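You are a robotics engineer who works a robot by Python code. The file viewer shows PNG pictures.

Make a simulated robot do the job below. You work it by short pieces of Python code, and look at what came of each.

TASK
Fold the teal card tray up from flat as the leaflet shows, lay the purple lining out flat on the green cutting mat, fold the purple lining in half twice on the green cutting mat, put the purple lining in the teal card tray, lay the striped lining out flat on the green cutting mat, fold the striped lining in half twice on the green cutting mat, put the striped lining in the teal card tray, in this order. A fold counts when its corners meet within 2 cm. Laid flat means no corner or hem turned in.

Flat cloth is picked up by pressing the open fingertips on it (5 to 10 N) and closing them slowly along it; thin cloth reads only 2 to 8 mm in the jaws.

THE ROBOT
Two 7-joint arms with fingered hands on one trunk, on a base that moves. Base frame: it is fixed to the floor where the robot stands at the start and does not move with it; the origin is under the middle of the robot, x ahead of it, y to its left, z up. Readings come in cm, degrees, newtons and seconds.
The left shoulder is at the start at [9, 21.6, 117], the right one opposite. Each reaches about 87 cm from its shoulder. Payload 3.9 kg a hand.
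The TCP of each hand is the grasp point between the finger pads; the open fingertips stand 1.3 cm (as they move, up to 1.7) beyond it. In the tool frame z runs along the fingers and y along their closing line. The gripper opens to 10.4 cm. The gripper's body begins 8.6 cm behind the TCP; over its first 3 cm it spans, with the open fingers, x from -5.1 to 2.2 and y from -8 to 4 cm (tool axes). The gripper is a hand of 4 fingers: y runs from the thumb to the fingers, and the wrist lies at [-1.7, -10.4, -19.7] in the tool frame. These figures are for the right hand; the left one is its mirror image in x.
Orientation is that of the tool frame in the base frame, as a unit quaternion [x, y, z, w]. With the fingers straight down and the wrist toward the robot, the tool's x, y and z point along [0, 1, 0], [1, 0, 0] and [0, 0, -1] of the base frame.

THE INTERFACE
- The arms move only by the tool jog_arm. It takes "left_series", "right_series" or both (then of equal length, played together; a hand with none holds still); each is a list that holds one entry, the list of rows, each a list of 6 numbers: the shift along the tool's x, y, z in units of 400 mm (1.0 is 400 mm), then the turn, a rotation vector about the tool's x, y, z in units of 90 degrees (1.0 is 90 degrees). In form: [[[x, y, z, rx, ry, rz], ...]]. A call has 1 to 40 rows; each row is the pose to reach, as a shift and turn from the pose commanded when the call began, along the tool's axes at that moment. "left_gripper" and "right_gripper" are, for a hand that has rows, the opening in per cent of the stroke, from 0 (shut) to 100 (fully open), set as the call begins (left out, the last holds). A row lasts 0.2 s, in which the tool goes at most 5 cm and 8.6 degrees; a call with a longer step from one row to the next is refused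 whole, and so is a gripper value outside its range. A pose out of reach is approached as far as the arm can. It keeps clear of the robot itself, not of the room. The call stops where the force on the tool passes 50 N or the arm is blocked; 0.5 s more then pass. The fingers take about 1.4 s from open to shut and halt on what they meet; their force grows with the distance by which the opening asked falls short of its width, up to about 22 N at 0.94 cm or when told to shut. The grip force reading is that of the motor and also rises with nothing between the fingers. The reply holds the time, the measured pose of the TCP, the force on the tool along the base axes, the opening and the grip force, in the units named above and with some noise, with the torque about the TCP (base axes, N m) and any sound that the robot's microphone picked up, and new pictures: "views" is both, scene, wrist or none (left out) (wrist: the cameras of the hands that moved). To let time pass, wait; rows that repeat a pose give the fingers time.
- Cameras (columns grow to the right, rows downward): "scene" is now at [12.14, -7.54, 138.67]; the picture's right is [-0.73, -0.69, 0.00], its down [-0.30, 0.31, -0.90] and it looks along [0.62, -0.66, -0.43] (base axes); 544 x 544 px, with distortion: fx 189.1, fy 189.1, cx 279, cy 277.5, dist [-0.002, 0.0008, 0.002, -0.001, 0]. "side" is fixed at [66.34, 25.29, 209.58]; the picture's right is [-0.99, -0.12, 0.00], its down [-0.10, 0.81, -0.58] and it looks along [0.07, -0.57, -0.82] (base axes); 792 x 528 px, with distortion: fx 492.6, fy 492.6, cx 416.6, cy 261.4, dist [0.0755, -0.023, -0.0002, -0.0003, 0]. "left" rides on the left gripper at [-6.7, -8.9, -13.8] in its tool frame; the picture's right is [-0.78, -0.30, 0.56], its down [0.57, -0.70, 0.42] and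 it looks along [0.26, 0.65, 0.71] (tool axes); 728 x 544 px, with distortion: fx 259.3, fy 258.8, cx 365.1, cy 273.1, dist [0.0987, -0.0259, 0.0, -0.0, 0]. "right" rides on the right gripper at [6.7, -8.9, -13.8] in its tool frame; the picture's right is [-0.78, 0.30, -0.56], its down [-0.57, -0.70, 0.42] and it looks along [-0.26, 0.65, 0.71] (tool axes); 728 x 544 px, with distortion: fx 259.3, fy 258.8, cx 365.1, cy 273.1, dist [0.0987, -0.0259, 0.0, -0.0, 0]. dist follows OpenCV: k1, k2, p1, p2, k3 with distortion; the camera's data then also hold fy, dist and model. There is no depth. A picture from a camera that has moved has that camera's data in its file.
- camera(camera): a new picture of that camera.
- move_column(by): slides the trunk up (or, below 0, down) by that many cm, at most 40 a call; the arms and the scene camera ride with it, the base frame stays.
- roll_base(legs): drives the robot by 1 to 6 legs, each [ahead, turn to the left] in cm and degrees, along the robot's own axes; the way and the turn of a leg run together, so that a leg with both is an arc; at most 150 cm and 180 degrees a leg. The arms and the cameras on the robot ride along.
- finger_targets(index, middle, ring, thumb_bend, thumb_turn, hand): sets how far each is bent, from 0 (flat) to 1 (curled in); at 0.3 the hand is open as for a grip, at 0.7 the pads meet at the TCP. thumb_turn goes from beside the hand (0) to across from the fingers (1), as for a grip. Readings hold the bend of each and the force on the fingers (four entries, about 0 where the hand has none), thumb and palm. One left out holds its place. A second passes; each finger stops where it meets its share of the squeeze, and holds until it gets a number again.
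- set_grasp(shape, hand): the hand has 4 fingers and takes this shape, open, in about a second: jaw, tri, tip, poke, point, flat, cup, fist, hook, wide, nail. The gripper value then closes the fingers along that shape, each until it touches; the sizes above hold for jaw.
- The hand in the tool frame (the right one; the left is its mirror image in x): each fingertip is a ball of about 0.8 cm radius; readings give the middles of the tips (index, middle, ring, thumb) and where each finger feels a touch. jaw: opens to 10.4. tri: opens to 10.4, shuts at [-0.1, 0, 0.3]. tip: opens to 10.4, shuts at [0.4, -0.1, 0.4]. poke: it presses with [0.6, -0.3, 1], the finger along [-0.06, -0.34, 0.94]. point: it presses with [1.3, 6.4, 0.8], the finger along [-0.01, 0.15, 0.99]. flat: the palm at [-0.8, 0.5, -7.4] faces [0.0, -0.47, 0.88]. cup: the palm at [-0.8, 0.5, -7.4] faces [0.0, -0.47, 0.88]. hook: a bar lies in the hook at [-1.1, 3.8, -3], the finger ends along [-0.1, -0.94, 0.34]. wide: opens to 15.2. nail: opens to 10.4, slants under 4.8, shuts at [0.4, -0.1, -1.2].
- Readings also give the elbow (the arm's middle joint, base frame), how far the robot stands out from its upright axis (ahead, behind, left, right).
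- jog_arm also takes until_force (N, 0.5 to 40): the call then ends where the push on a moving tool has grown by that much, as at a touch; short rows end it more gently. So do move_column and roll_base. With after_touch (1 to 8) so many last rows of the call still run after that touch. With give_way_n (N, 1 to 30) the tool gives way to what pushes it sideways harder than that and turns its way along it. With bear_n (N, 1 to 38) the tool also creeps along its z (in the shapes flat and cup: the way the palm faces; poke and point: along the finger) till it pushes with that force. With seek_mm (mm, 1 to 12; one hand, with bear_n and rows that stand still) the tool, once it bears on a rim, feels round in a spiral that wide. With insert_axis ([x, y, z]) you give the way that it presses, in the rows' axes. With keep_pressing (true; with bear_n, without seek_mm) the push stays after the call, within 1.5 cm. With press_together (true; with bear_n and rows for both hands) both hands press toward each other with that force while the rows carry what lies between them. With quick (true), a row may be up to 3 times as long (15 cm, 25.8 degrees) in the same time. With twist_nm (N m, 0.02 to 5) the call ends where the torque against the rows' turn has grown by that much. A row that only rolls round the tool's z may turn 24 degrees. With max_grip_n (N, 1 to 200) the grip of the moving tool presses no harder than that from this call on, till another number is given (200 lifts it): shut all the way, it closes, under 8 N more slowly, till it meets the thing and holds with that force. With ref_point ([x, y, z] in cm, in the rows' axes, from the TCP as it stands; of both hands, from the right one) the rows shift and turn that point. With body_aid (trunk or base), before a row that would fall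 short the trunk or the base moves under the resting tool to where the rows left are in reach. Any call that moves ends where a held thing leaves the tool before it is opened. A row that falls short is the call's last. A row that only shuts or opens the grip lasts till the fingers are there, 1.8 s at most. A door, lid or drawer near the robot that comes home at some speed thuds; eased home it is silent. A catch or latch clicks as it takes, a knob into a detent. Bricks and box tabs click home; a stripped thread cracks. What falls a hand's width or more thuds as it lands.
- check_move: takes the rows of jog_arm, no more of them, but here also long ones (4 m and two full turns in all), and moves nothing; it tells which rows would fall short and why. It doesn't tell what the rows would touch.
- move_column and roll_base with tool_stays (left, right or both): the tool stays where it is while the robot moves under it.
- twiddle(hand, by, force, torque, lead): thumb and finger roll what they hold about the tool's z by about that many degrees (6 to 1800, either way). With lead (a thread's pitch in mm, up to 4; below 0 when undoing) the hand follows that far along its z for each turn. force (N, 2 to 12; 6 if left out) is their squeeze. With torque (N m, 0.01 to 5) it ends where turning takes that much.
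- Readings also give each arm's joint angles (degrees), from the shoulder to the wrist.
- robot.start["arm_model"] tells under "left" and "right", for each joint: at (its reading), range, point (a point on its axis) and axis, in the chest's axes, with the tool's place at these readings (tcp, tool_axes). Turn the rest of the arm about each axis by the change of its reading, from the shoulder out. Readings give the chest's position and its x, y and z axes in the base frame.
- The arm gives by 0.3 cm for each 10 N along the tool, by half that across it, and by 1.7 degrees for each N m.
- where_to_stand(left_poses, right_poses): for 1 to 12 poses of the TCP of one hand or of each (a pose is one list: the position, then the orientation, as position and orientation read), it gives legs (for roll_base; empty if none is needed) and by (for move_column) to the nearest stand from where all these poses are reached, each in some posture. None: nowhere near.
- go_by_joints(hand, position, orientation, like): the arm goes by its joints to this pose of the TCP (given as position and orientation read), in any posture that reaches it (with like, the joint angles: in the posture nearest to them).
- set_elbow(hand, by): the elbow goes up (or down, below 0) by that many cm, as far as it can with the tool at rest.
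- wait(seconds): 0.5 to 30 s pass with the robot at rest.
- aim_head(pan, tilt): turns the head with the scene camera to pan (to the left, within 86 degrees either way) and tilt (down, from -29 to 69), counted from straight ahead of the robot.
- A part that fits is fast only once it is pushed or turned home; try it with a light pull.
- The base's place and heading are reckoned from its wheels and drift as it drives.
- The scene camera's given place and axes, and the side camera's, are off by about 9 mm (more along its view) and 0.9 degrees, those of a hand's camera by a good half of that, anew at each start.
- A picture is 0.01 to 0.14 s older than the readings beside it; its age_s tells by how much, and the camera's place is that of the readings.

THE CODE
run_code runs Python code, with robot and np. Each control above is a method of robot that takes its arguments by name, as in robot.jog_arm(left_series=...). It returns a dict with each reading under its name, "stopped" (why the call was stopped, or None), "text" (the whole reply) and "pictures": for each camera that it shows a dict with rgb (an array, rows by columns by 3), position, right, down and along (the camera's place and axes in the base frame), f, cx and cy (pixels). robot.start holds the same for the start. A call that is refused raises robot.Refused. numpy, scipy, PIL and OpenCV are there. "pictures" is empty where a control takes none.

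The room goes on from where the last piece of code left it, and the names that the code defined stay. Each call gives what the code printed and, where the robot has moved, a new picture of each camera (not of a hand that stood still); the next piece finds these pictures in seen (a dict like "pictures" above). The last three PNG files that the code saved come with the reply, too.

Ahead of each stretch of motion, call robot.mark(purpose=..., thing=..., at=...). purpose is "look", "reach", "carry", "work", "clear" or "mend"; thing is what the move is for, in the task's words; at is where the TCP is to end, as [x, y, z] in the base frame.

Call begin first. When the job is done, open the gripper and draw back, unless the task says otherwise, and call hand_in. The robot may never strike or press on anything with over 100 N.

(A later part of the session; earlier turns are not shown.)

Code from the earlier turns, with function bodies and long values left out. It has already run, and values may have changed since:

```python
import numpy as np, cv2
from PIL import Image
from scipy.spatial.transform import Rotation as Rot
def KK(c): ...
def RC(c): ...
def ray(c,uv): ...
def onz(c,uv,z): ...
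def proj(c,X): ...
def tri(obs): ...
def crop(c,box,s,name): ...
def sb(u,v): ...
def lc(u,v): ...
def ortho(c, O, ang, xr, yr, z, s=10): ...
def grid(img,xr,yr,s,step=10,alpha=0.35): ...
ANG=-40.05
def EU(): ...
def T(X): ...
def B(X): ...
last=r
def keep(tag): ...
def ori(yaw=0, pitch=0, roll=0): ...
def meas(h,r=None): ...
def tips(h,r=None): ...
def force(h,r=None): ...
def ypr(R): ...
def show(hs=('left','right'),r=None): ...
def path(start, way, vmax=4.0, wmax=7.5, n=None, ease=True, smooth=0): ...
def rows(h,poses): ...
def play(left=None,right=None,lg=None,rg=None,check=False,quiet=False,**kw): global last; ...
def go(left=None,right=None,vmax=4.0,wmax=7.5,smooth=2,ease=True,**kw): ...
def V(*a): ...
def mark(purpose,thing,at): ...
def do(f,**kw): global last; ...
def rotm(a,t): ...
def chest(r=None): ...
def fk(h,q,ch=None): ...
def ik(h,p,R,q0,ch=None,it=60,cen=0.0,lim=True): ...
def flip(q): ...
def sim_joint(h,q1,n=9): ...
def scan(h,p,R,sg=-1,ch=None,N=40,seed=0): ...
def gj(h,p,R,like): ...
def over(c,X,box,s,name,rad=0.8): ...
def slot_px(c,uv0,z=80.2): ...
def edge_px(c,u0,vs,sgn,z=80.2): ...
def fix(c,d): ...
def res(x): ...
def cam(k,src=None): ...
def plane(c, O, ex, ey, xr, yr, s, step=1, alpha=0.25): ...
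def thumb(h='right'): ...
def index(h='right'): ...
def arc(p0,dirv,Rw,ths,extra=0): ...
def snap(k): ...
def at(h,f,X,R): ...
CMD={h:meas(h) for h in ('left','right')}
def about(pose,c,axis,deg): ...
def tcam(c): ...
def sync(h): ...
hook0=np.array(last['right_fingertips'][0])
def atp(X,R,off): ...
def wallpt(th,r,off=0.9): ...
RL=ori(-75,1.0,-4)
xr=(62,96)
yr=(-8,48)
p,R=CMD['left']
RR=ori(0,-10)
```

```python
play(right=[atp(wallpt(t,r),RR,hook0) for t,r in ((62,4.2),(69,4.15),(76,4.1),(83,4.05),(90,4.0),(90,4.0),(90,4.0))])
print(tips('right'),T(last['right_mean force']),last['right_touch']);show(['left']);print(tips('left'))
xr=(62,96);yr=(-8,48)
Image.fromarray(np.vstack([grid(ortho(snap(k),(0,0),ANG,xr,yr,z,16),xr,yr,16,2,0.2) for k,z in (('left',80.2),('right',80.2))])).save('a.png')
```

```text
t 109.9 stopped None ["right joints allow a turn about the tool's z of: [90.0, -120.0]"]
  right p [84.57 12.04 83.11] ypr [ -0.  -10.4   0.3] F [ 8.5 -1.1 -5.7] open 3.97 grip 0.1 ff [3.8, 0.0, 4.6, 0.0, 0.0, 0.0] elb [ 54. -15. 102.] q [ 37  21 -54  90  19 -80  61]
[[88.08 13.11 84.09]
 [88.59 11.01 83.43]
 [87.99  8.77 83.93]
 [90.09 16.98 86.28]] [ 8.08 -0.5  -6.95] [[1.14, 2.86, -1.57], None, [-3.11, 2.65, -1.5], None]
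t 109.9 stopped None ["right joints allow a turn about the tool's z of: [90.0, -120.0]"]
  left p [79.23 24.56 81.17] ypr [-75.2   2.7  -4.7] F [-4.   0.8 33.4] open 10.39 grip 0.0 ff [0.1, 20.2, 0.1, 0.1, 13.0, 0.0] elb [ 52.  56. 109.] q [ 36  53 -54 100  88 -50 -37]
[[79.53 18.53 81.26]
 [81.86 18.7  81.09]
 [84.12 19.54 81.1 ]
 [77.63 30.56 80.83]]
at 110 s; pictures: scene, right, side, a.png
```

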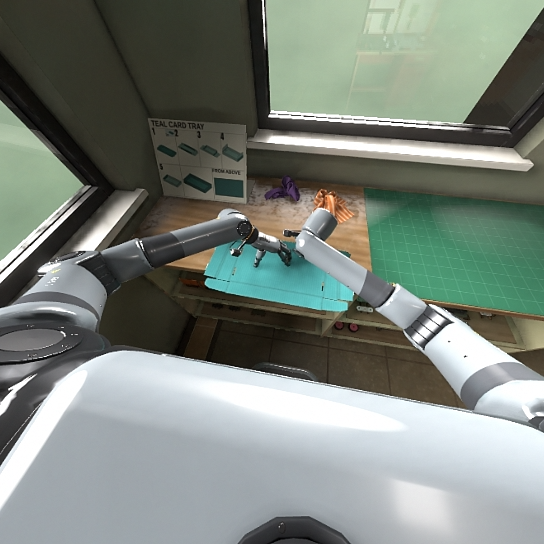

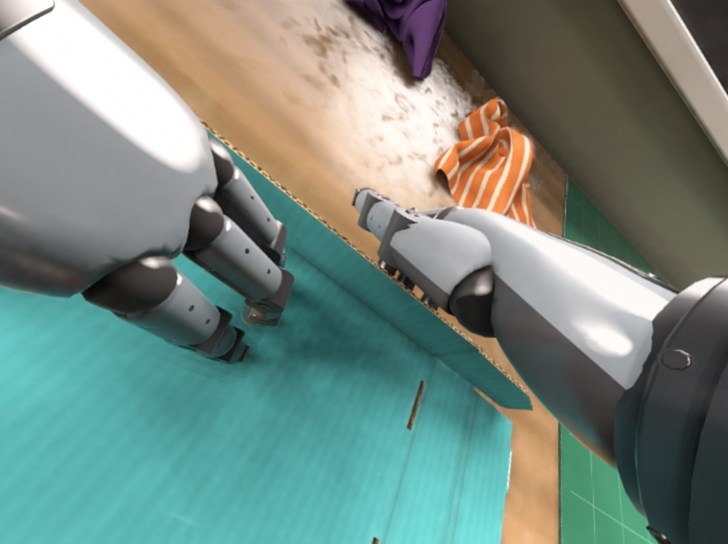

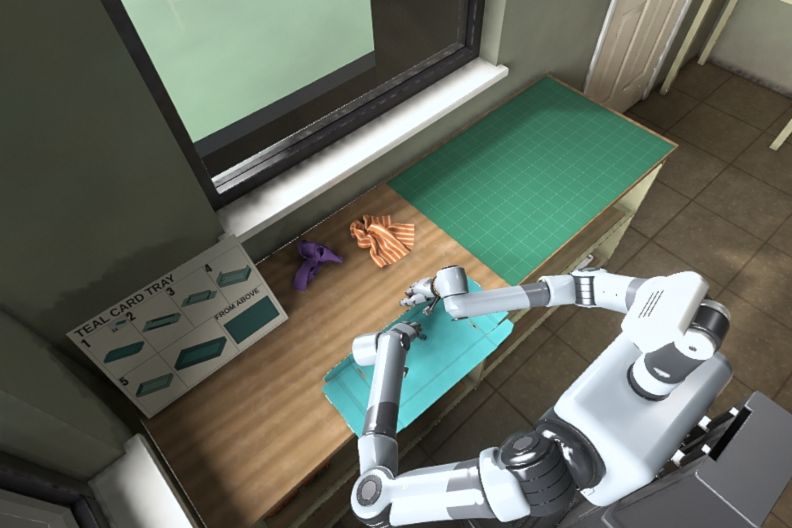

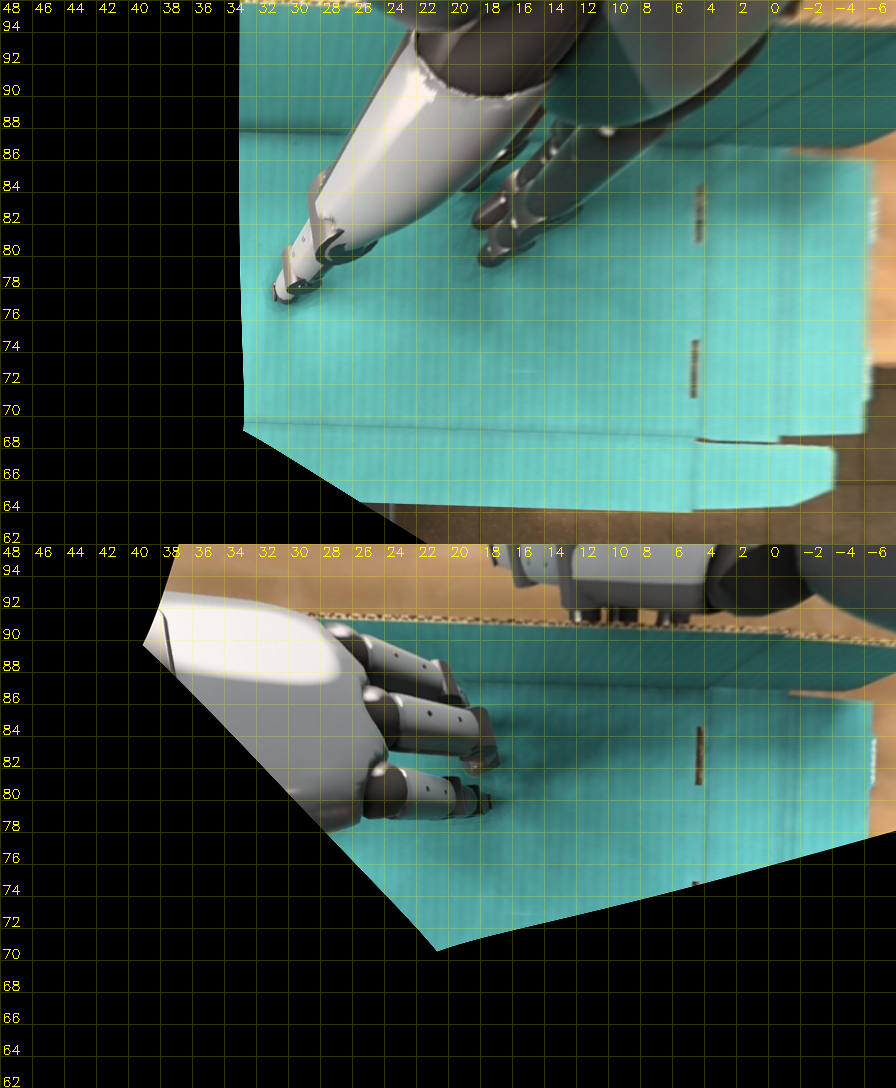

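```python
HC=V(87.05,13.2,80.2)
play(right=[atp(wallpt(t,r),RR,hook0) for t,r in ((95,3.95),(102,3.9),(109,3.85),(116,3.8),(116,3.8),(116,3.8))])
print(tips('right'),T(last['right_mean force']));show(['left'])
def wall_angle(c,v,u0,sgn=1):
    im=plane(c,(0,v,0),(1,0,0),(0,0,1),(u0-6,u0+6),(79,87),60);return im
c1=snap('right')
mark("clear","teal card tray",atp((90.5,13.2,86),RR,hook0)[0])
play(right=[atp(X,RR,hook0) for X in (wallpt(108,3.85),wallpt(98,3.95),wallpt(86,4.1),V(89.8,13.2,84.6),V(90.2,13.2,86))])
c2=snap('right');c3=snap('left')
Image.fromarray(np.hstack([wall_angle(c,4.5,87) for c in (c1,c2)])).save('a.png')
Image.fromarray(c3['rgb']).save('b.png')
```

```text
t 111.6 stopped None ["right joints allow a turn about the tool's z of: [70.0, -130.0]"]
  right p [82.8  12.16 83.41] ypr [ 0.3 -9.7  0.2] F [ 7.5 -0.7  0.9] open 3.96 grip 0.1 ff [3.1, 0.0, 4.7, 0.0, 0.0, 0.1] elb [ 53. -16. 101.] q [ 35  22 -54  95  17 -82  62]
[[86.33 13.26 84.53]
 [86.82 11.15 83.78]
 [86.17  8.83 84.48]
 [88.25 17.14 86.65]] [ 8.54 -0.53  0.32]
t 111.6 stopped None ["right joints allow a turn about the tool's z of: [70.0, -130.0]"]
  left p [79.3  24.19 81.34] ypr [-75.4   2.8  -4.5] F [-2.4 -1.9 31.2] open 10.36 grip 0.0 ff [0.0, 21.6, 0.0, 0.1, 10.5, 0.1] elb [ 52.  56. 109.] q [ 36  53 -54 100  88 -50 -37]
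t 113.8 stopped None ["right joints allow a turn about the tool's z of: [80.0, -110.0]"]
  right p [86.44 12.22 85.07] ypr [ 0.1 -9.8  0.1] F [ 1.1 -0.2 -0.1] open 4.0 grip 0.1 ff [0.1, 0.0, 0.0, 0.0, 0.0, 0.1] elb [ 56. -14. 103.] q [ 40  21 -53  88  22 -80  60]
at 114 s; pictures: scene, right, side, a.png, b.png
```

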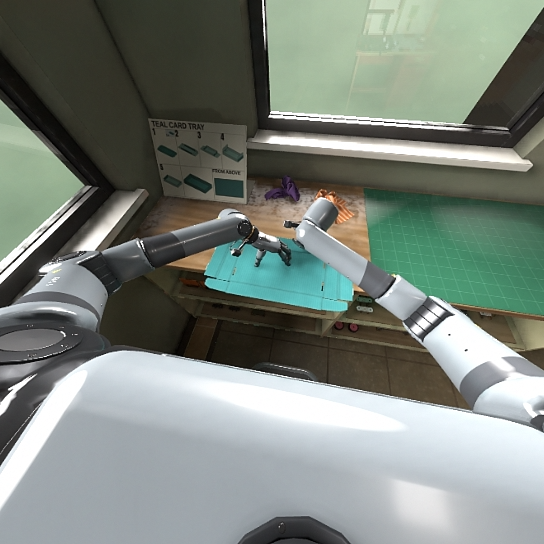

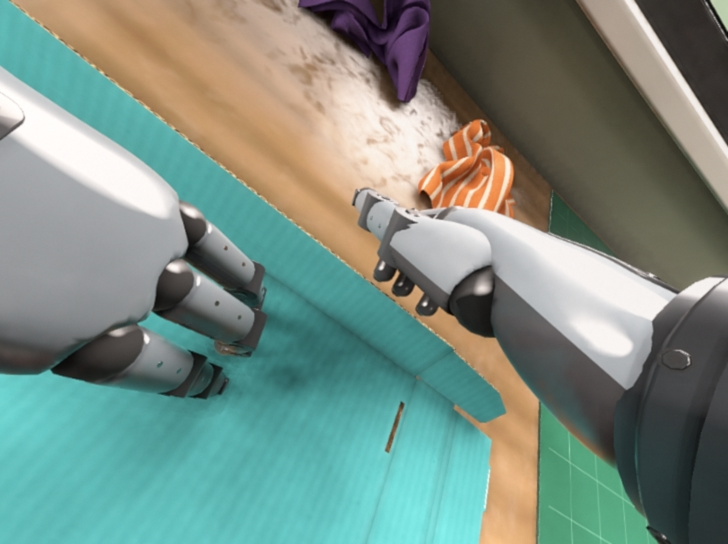

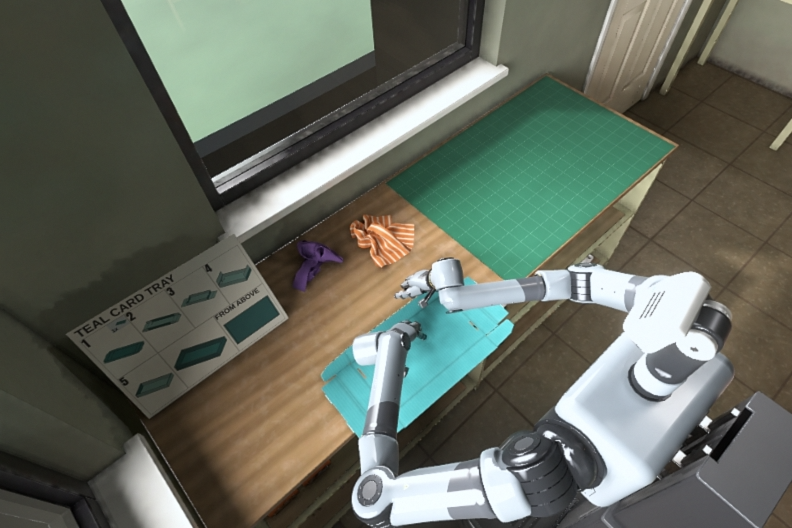

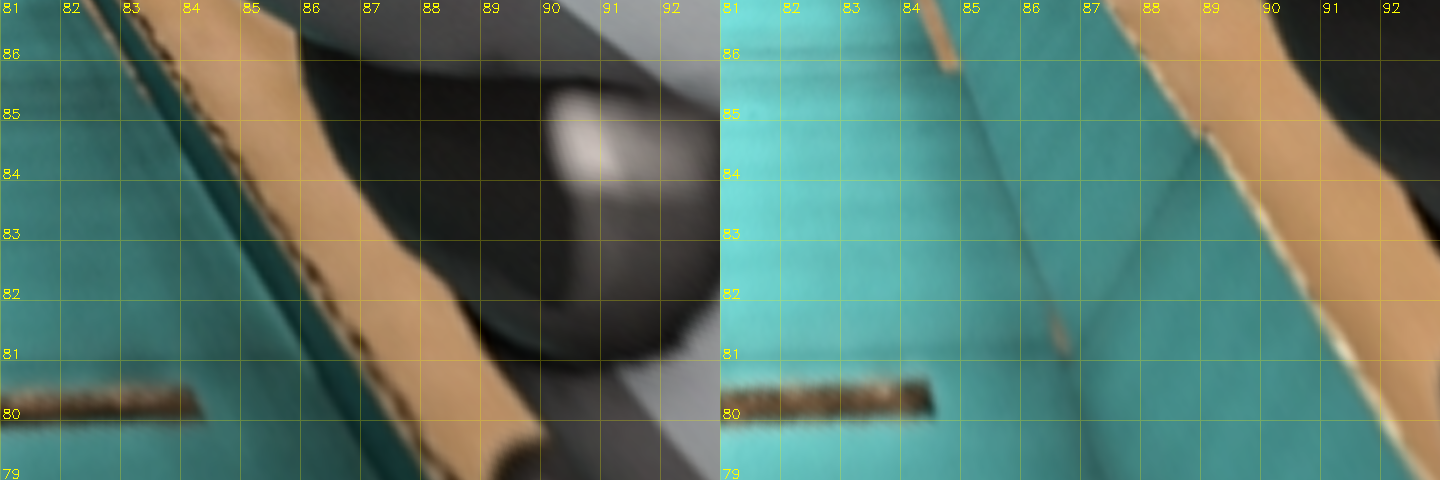

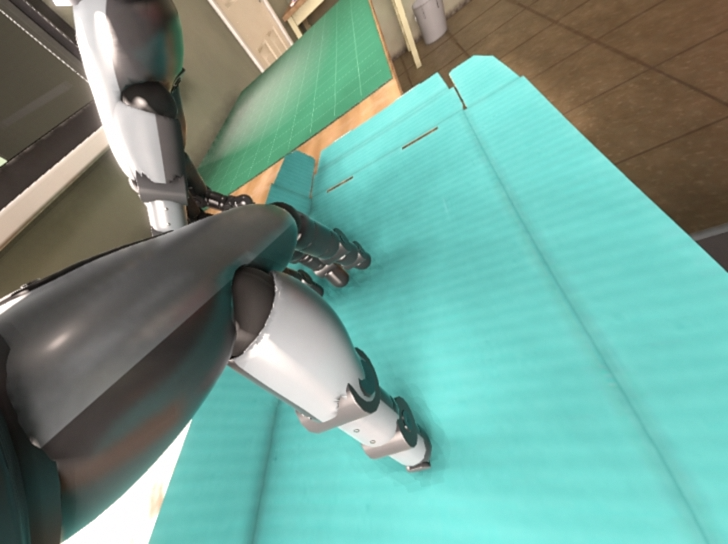

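```python
sync('left');p,R=CMD['left']
mark("reach","teal card tray",V(76.9,27,81.3))
RL=ori(-88,0.5,-2)
go(left=[(p+V(0,0,3.2),R),(V(76.9,27,83),RL)],vmax=2,smooth=1)
sync('left')
play(left=[(V(76.9,27,z),RL) for z in (82.2,81.7,81.4,81.3,81.3,81.3,81.3)],bear_n=28,keep_pressing=True)
print(tips('left'))
xr=(62,96);yr=(-8,48)
Image.fromarray(np.vstack([grid(ortho(snap(k),(0,0),ANG,xr,yr,z,16),xr,yr,16,2,0.2) for k,z in (('left',80.2),('right',80.2))])).save('a.png')
```

```text
t 115.5 stopped None ["left joints allow a turn about the tool's z of: [90.0, -140.0]"]
  left p [76.54 27.57 82.7 ] ypr [-87.6  -0.9  -3.4] F [-0.9 -0.2  1. ] open 10.39 grip 0.1 ff [0.0, 0.0, 0.0, 0.0, 0.1, 0.0] elb [ 51.  57. 111.] q [ 36  58 -53 105  93 -58 -48]
t 117.3 stopped None ["left joints allow a turn about the tool's z of: [90.0, -150.0]"]
  left p [76.85 26.82 81.35] ypr [-88.5   2.6  -0.9] F [-5.5  7.6 30.7] open 10.4 grip 0.1 ff [0.1, 24.6, 0.1, 0.0, 6.1, 0.1] elb [ 51.  57. 110.] q [ 34  56 -52 102  94 -55 -54]
[[75.78 20.89 81.35]
 [78.07 21.07 81.21]
 [80.47 20.83 81.5 ]
 [76.62 32.92 80.96]]
at 117 s; pictures: scene, left, side, a.png
```

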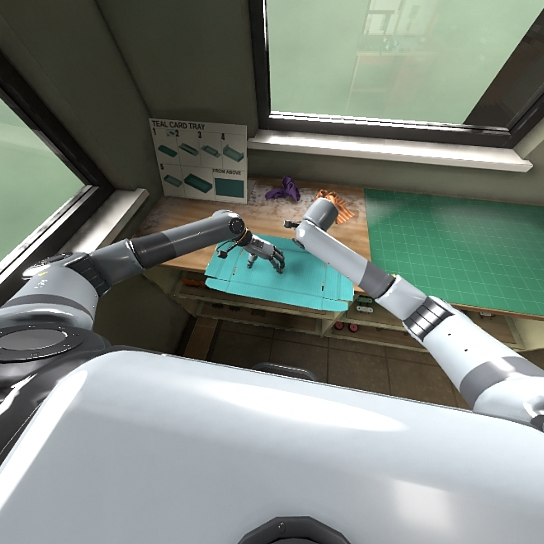

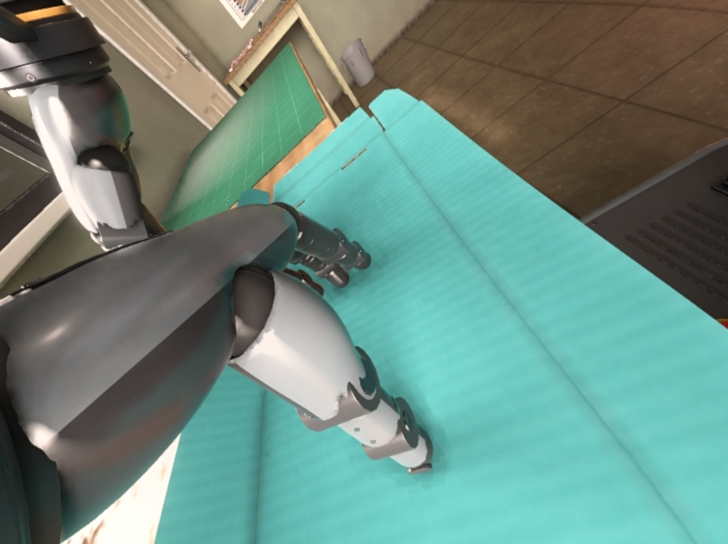

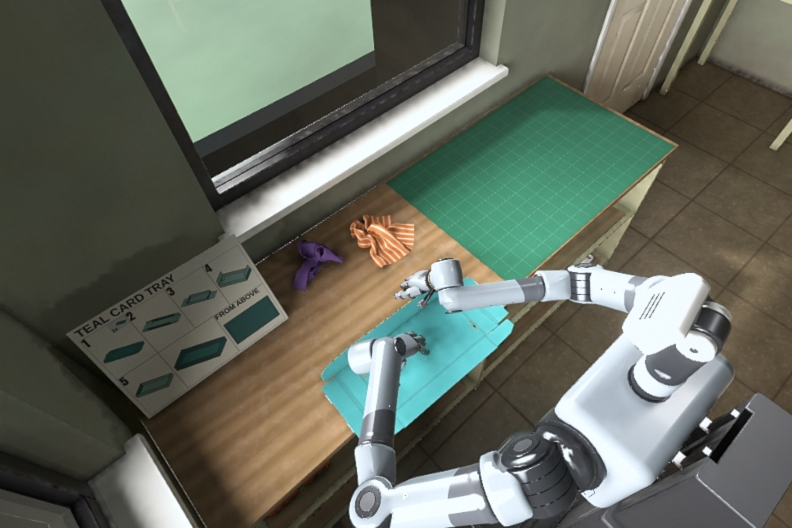

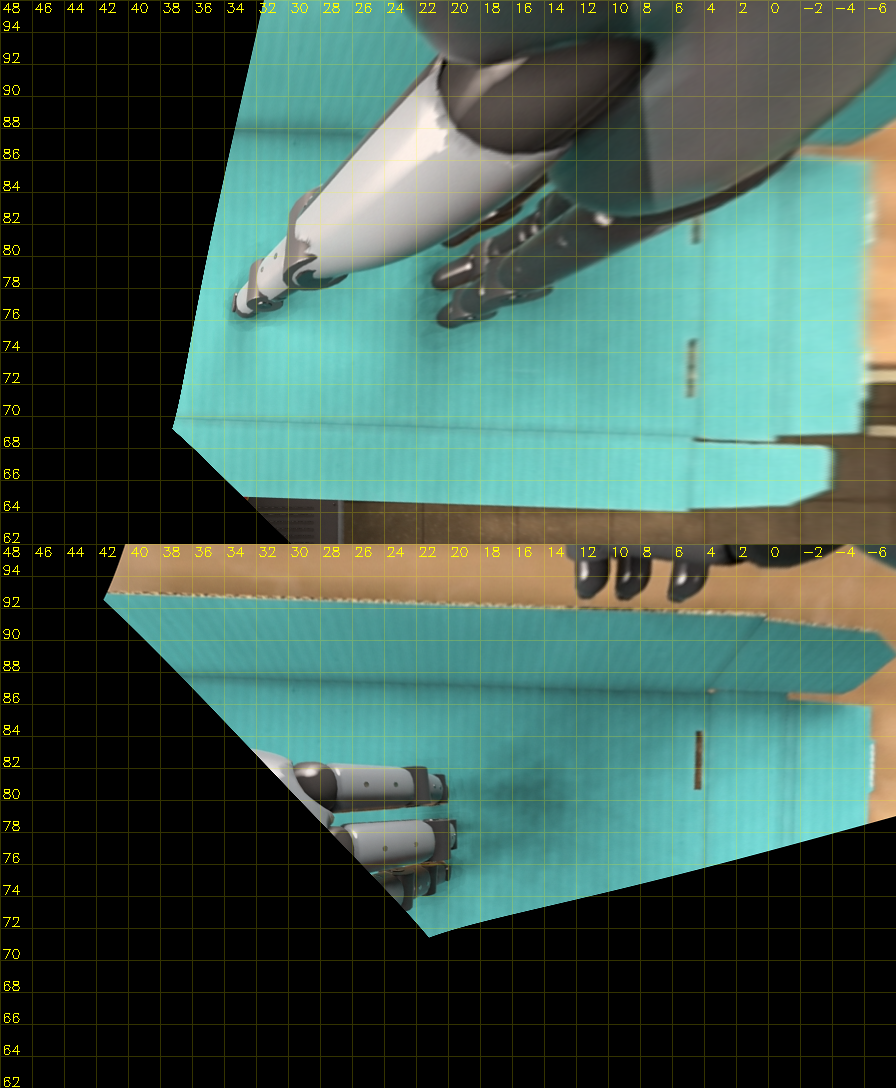

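```python
def hookpose(HC,dirv,th,r,R,h='right',fs=(0,1,2),off=0.92,ft=None):
    # TCP pose that puts the leading tip on the outer face of a flap (hinge HC, flat direction dirv) at angle th
    t=np.radians(th);d=V(*dirv);e=d*np.cos(t)+V(0,0,1)*np.sin(t);n=d*np.sin(t)-V(0,0,1)*np.cos(t)
    o=np.array(ft if ft is not None else last[h+'_fingertips'])[list(fs)]@R.T
    w=np.exp(-(o@n)/0.15);w/=w.sum();m=w@o
    a=np.cross(e,n);p=V(*HC)+e*(r-m@e)+n*(off-(o@n).min())-a*(o[0]@a)
    return (p,R)
FT=np.array(last['right_fingertips'])
HC=V(87.03,14,80.2);dv=(0.9995,-0.033,0)
RR=ori(-1.9,-10)
mark("work","teal card tray",hookpose(HC,dv,150,3.9,RR)[0])
way=[atp((91.3,14,84.6),RR,hook0),atp((91.2,14,83.2),RR,hook0)]+[hookpose(HC,dv,t,3.9,RR) for t in (58,70,82,94,106,118,128,138,145,150,150,150)]
play(right=way)
print(tips('right'),T(last['right_mean force']));show(['left'])
c1=snap('right')
play(right=[hookpose(HC,dv,t,3.9,RR) for t in (142,130,118,106,96,96,96,96)])
print(tips('right'),T(last['right_mean force']))
Image.fromarray(c1['rgb']).save('a.png')
```

```text
t 120.7 stopped None ["right joints allow a turn about the tool's z of: [60.0, -140.0]"]
  right p [80.8  13.25 82.8 ] ypr [-1.5 -9.1 -0.1] F [ 8.5 -0.9  6. ] open 3.95 grip 0.0 ff [0.6, 6.0, 4.6, 0.0, 0.1, 0.1] elb [ 52. -15. 101.] q [ 33  22 -57  97  14 -84  66]
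[[84.36 14.09 83.83]
 [84.76 12.02 83.2 ]
 [83.93  9.9  83.89]
 [86.37 18.07 86.07]] [ 9.67 -1.07  5.82]
t 120.7 stopped None ["right joints allow a turn about the tool's z of: [60.0, -140.0]"]
  left p [76.83 26.79 81.23] ypr [-88.4   2.   -1.2] F [-5.4  4.9 27.3] open 9.66 grip 0.2 ff [0.0, 18.6, 0.0, 0.0, 8.5, 0.0] elb [ 51.  57. 110.] q [ 34  56 -52 102  93 -55 -53]
t 124.0 stopped None ["right joints allow a turn about the tool's z of: [80.0, -120.0]"]
  right p [84.24 13.13 83.14] ypr [ -1.7 -10.2   0. ] F [ 1.5  0.5 -0.4] open 4.0 grip 0.0 ff [0.0, 0.0, 1.2, 0.0, 0.0, 0.0] elb [ 54. -14. 101.] q [ 37  20 -55  90  18 -81  63]
[[87.86 14.03 84.13]
 [87.97 11.97 83.5 ]
 [87.6   9.7  84.06]
 [89.88 17.92 86.31]] [ 1.39  0.14 -0.21]
at 124 s; pictures: scene, right, left, side, a.png
```

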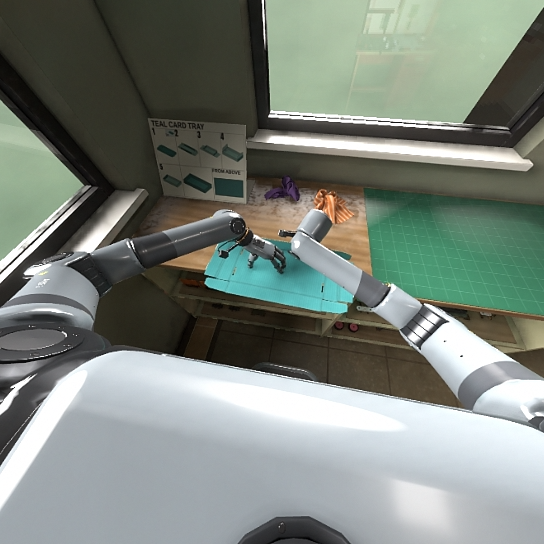

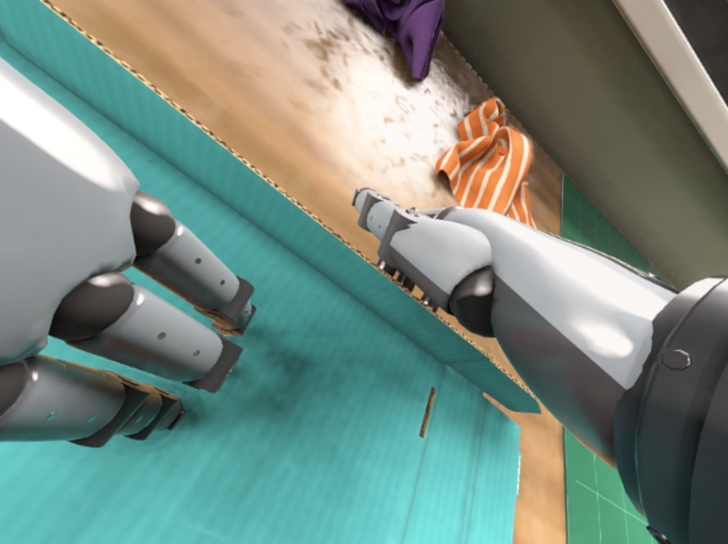

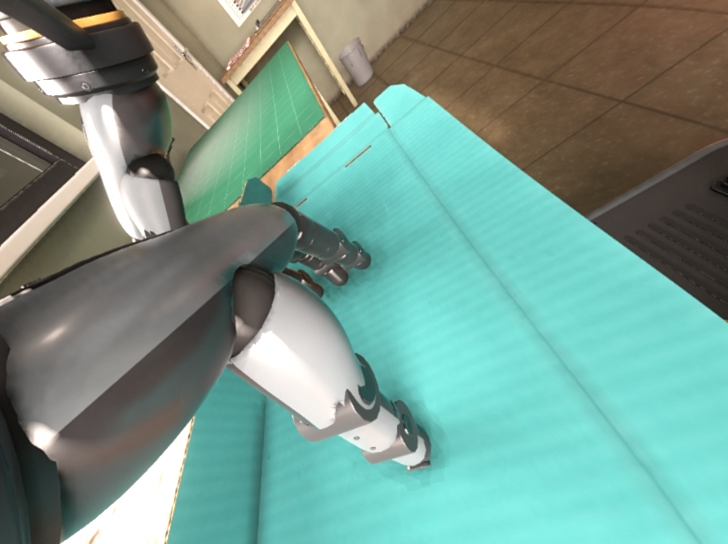

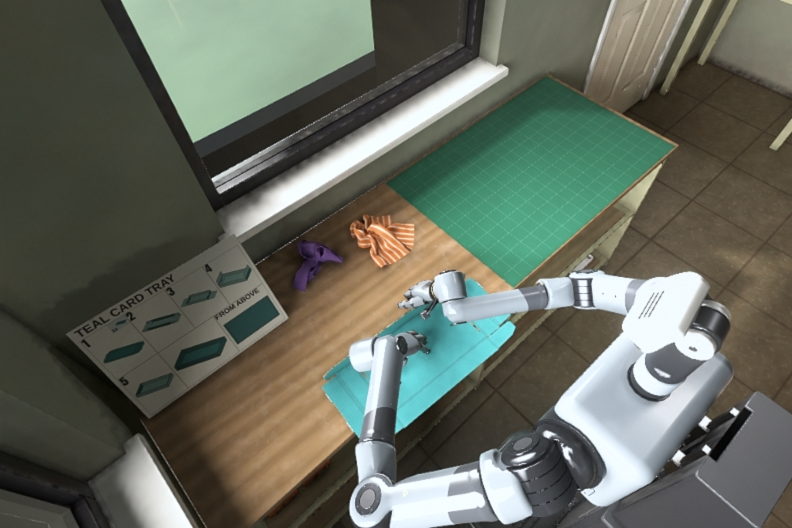

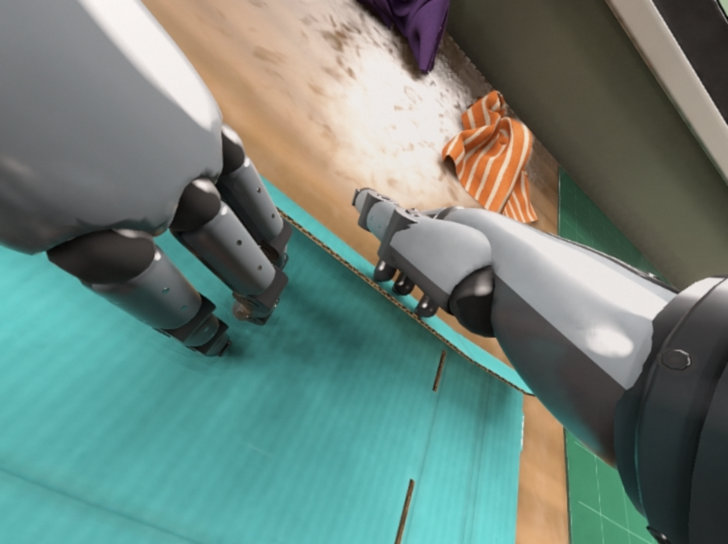

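```python
keep('w1')
xr=(76,96);yr=(-8,24)
c2=cam('right')
Image.fromarray(np.hstack([grid(ortho(c,(0,0),ANG,xr,yr,80.2,25),xr,yr,25,1,0.2) for c in (c1,c2)])).save('a.png')
print(T(c1['position']),T(c2['position']))
def ang_from(c,uproj,u0,sg=1,Rw=4.7):
    C=T(c['position']);d=V(uproj-C[0],80.2-C[2]);o=V(C[0]-u0,C[2]-80.2)
    a=d@d;b=2*o@d;cc=o@o-Rw**2;t=(-b-np.sqrt(b*b-4*a*cc))/(2*a);x=o+t*d
    return np.degrees(np.arctan2(x[1],sg*x[0]))
```

```text
[74.18 20.21 97.87] [77.91 19.97 98.26]
at 124 s; pictures: a.png
```

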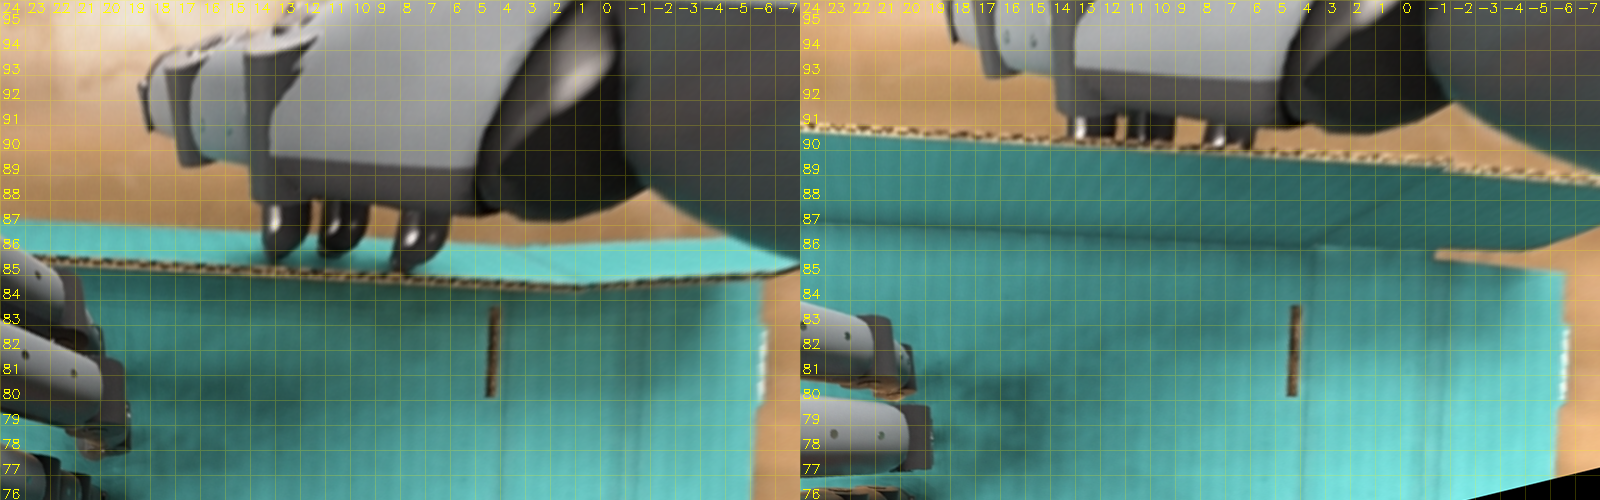

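```python
HC=V(86.6,14,80.2);dv=(0.999,-0.045,0);RR=ori(-2.6,-10)
mark("work","teal card tray",hookpose(HC,dv,160,3.9,RR,ft=FT)[0])
play(right=[hookpose(HC,dv,t,3.9,RR,ft=FT) for t in (100,114,128,140,150,157,160,160,160)])
print(tips('right'),T(last['right_mean force']))
c1=snap('right')
mark("clear","teal card tray",V(86,12,87))
play(right=[hookpose(HC,dv,t,3.9,RR,ft=FT) for t in (150,135,118,100,85)]+[atp((89.3,14,85.2),RR,hook0),atp((89.3,13.5,87),RR,hook0)])
c2=snap('right')
Image.fromarray(np.hstack([grid(ortho(c,(0,0),ANG,xr,yr,80.2,25),xr,yr,25,1,0.2) for c in (c1,c2)])).save('a.png')
print(T(c1['position']),T(c2['position']))
```

```text
t 127.4 stopped None ["right joints allow a turn about the tool's z of: [60.0, -150.0]"]
  right p [80.11 13.36 82.88] ypr [-2.2 -8.3 -0.1] F [15.7 -1.1 10.5] open 3.96 grip 0.0 ff [0.0, 14.0, 3.6, 0.0, 0.0, 0.0] elb [ 52. -16. 100.] q [ 32  22 -57  99  12 -84  68]
[[83.63 14.24 83.96]
 [84.29 12.08 83.29]
 [83.16 10.03 84.06]
 [85.68 18.12 86.22]] [16.68 -1.57 10.72]
t 130.6 stopped None ["right joints allow a turn about the tool's z of: [80.0, -120.0]"]
  right p [85.03 12.84 85.44] ypr [ -2.9 -11.7   0.1] F [-0.  -0.1 -0.4] open 4.01 grip 0.2 ff [0.1, 0.0, 0.0, 0.0, 0.0, 0.0] elb [ 55. -14. 102.] q [ 40  19 -52  90  21 -85  62]
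[73.28 20.23 97.75] [ 79.41  19.71 100.73]
at 131 s; pictures: scene, right, side, a.png
```

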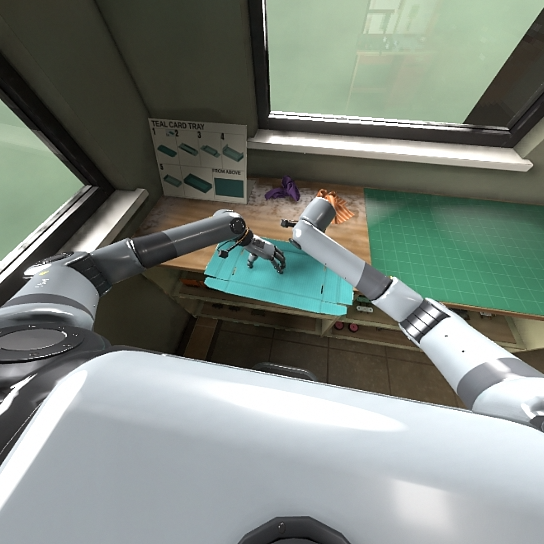

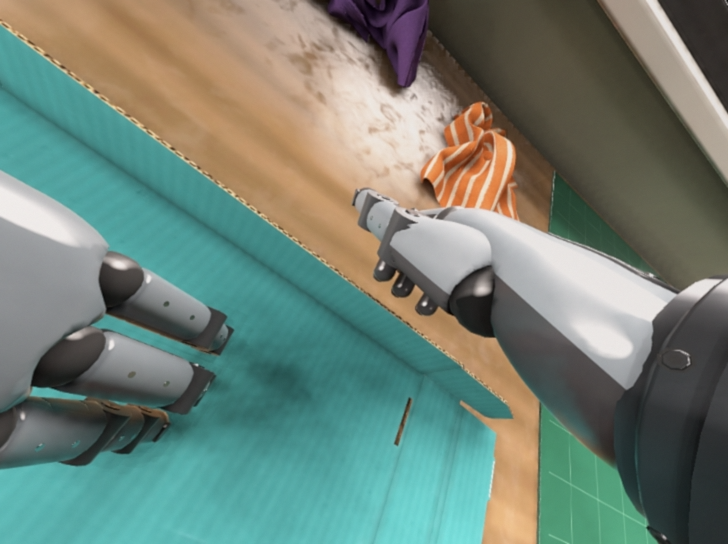

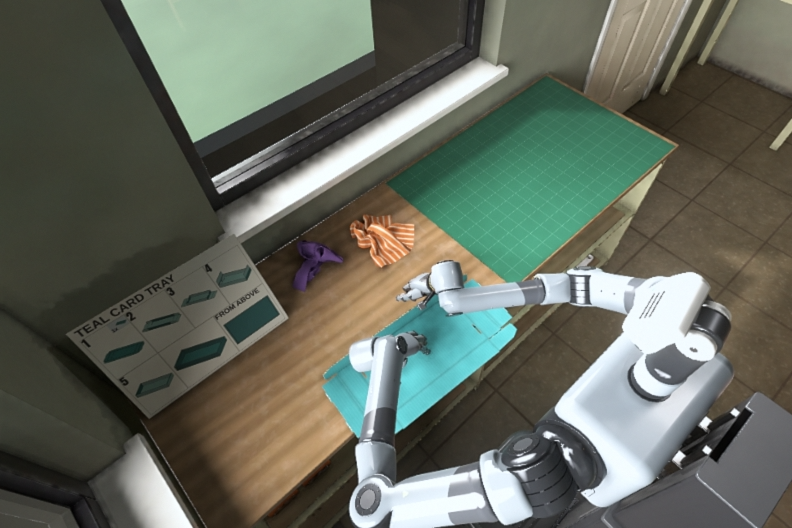

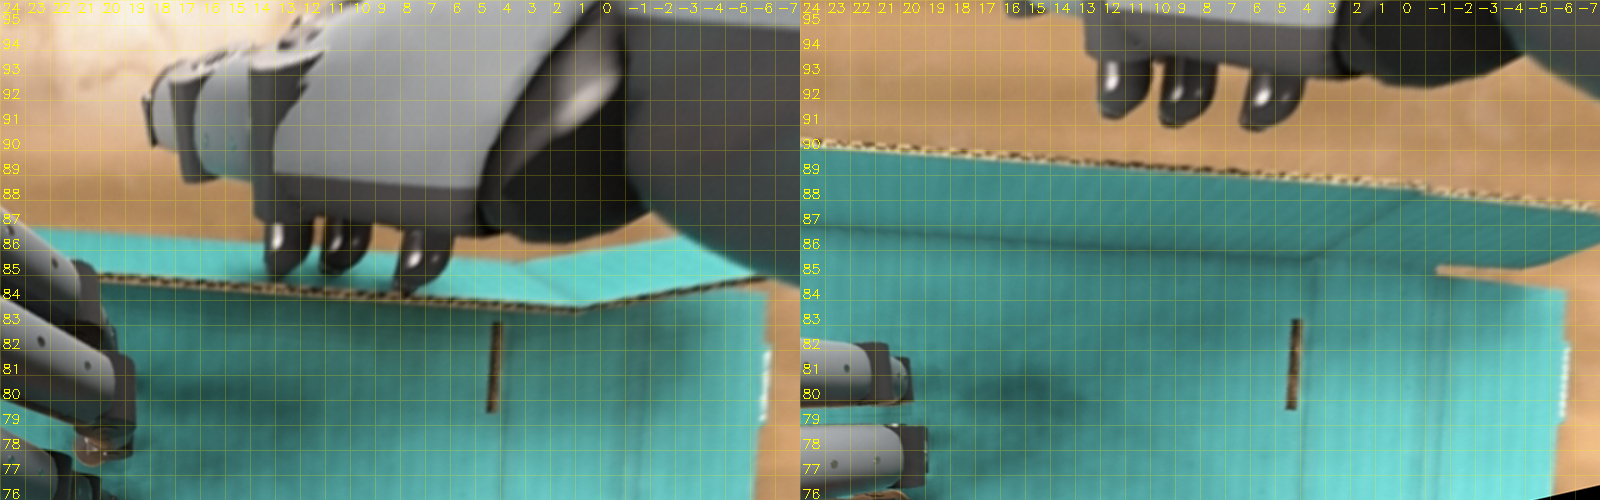

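```python
sync('right')
RR=ori(-3.5,22)
mark("reach","teal card tray",V(67,16.5,81.3))
w=[(V(80,9,89),ori(-3,0)),(V(65,13,85),RR)]
c=go(right=w+[(V(64,16.5,81.2),RR),(V(67.3,16.5,81.2),RR),(V(73,16.5,85),RR)],check=True)
if 'every row' in c['text']:
    go(right=w)
    do('set_grasp',shape='nail',hand='right')
    go(right=[(V(64,16.5,83.0),RR)],rg=45,vmax=1.0)
    print(tips('right'),last['right_fingertips'])
    xr=(58,92);yr=(-8,48)
    Image.fromarray(np.vstack([grid(ortho(snap(k),(0,0),ANG,xr,yr,z,16),xr,yr,16,2,0.2) for k,z in (('left',80.2),('right',80.2))])).save('a.png')
```

```text
every row is in reach
right fingertips at the last pose, as now bent (base frame): [[69.0, -35.4, 87.7], [68.1, -37.4, 87.2], [66.0, -38.5, 87.6], [72.1, -32.9, 90.6]]
t 134.4 stopped None ["right joints allow a turn about the tool's z of: [70.0, -150.0]"]
  right p [64.96 12.96 85.01] ypr [-3.5 22.   0.1] F [ 0.5  0.5 -0.6] open 4.01 grip 0.0 ff [0.0, 0.0, 0.0, 0.0, 0.0, 0.1] elb [ 41. -21.  98.] q [ 13  32 -81 119 -42 -88  90]
t 138.2 stopped None ["right joints allow a turn about the tool's z of: [60.0, -150.0]"]
  right p [64.12 16.48 83.01] ypr [-3.7 21.9  0.3] F [ 0.7  0.1 -0.4] open 4.62 grip 0.0 ff [0.0, 0.0, 0.0, 0.1, 0.1, 0.0] elb [ 42. -18.  96.] q [ 14  25 -84 112 -43 -90  92]
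[[66.55 17.27 85.25]
 [61.91 15.45 87.1 ]
 [61.29 13.61 87.8 ]
 [60.75 16.75 83.09]] [[0.95, 3.04, -1.18], [-1.15, -0.45, -4.6], [-3.02, -0.66, -5.44], [0.06, -3.1, -1.34]]
at 140 s; pictures: scene, right, side, a.png
```

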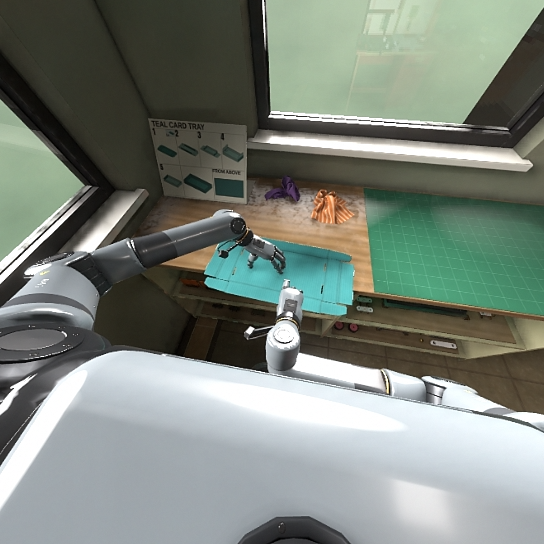

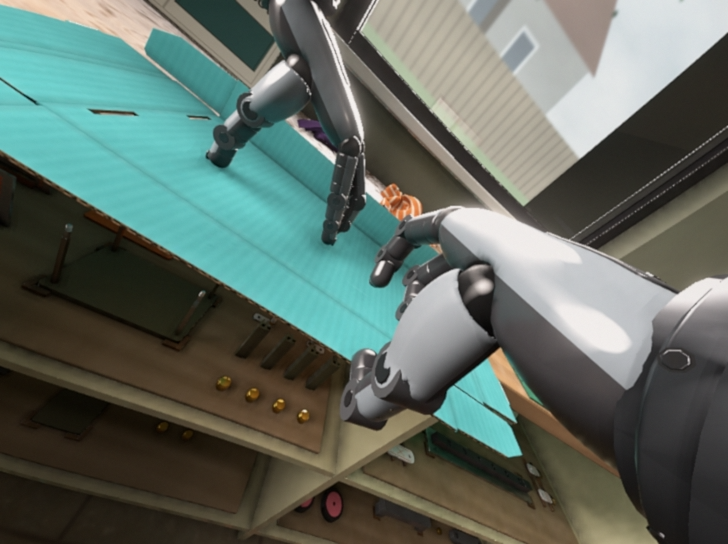

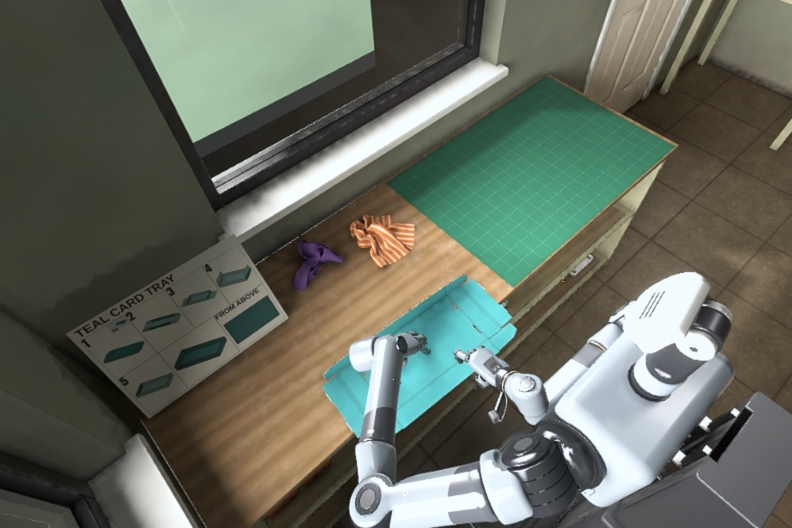

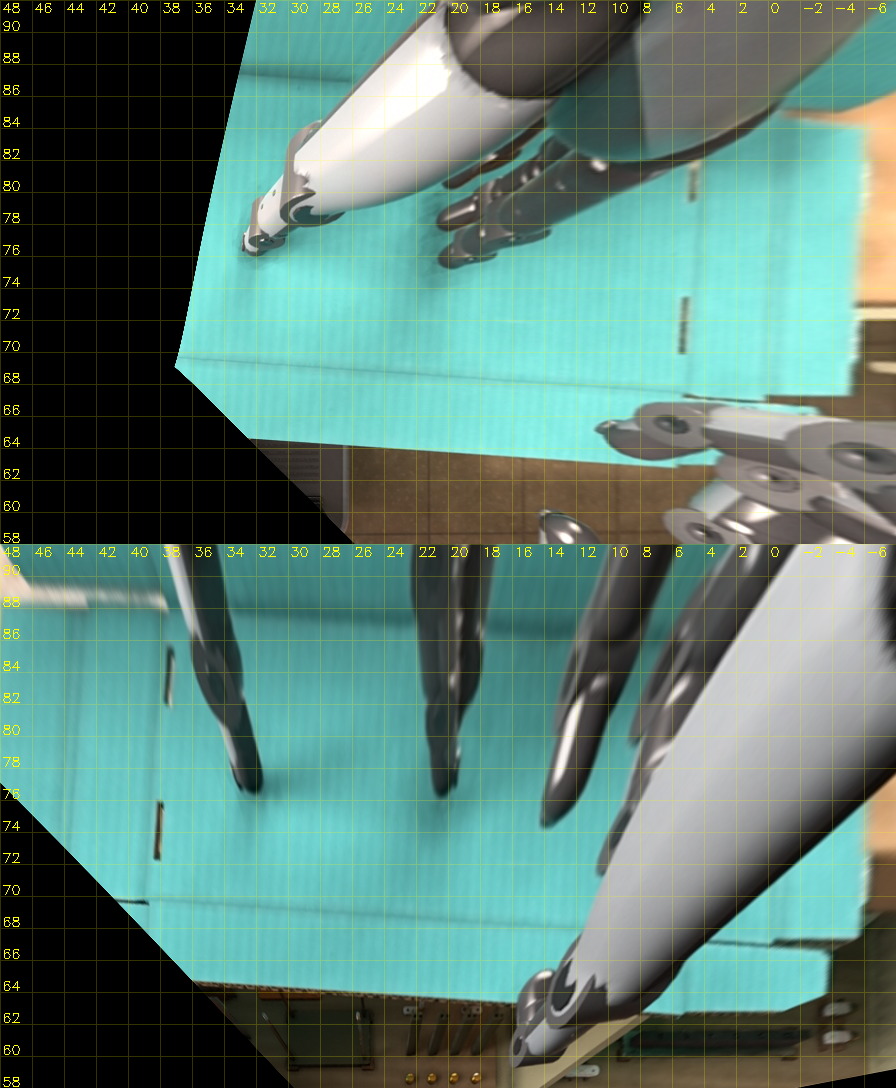

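```python
CMD['left']=meas('left')
play(left=[CMD['left']]*2,bear_n=35,keep_pressing=True)
sync('right');FT=np.array(last['right_fingertips'])
HC=V(68.25,17,80.2);dv=(-0.998,0.063,0);RR=ori(-3.6,30)
def tp(t,r=4.0,R=None): return hookpose(HC,dv,t,r,RR if R is None else R,fs=(3,),off=1.1,ft=FT)
mark("work","teal card tray",tp(90)[0])
s0=tp(-3.5)
w=path(CMD['right'],[(s0[0]+V(-2.8,0,0.3),RR),s0],vmax=1.6,smooth=1)+[tp(t) for t in (3,10,18,27,36,45,45,45)]
play(right=w)
print(tips('right'),T(last['right_mean force']),last['right_touch'],last['right_fingertips'][3]);show(['left']);print(tips('left'))
```

```text
t 142.3 stopped None ["left joints allow a turn about the tool's z of: [150.0, -120.0]"]
  left p [76.79 26.52 81.26] ypr [-88.9   1.7  -1. ] F [-4.   2.1 35. ] open 9.32 grip 0.1 ff [0.0, 20.9, 0.1, 0.0, 13.8, 0.0] elb [ 51.  57. 110.] q [ 35  56 -53 102  93 -56 -53]
t 146.0 stopped None ["right joints allow a turn about the tool's z of: [60.0, -150.0]"]
  right p [68.13 16.89 82.25] ypr [-3.3 30.7 -0.3] F [ -1.4  -2.6 -14.4] open 4.35 grip 0.1 ff [0.0, 0.1, 0.1, 0.0, 12.2, 0.0] elb [ 44. -17.  97.] q [ 18  24 -84 103 -48 -86  98]
[[70.2  17.73 84.81]
 [65.33 15.93 85.98]
 [64.61 14.1  86.61]
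 [64.87 17.1  81.78]] [ -1.38  -2.12 -14.  ] [None, None, None, [0.01, -2.47, -1.52]] [0.01, -3.05, -1.26]
t 146.0 stopped None ["right joints allow a turn about the tool's z of: [60.0, -150.0]"]
  left p [76.91 26.46 81.38] ypr [-88.7   1.7  -1.1] F [-5.6  1.8 35.5] open 9.33 grip 0.1 ff [0.0, 21.8, 0.0, 0.0, 13.4, 0.0] elb [ 51.  56. 110.] q [ 35  56 -52 102  93 -55 -53]
[[75.8  20.53 81.29]
 [78.1  20.51 81.18]
 [80.5  20.45 81.43]
 [76.69 32.22 81.13]]
at 146 s; pictures: scene, right, side
```

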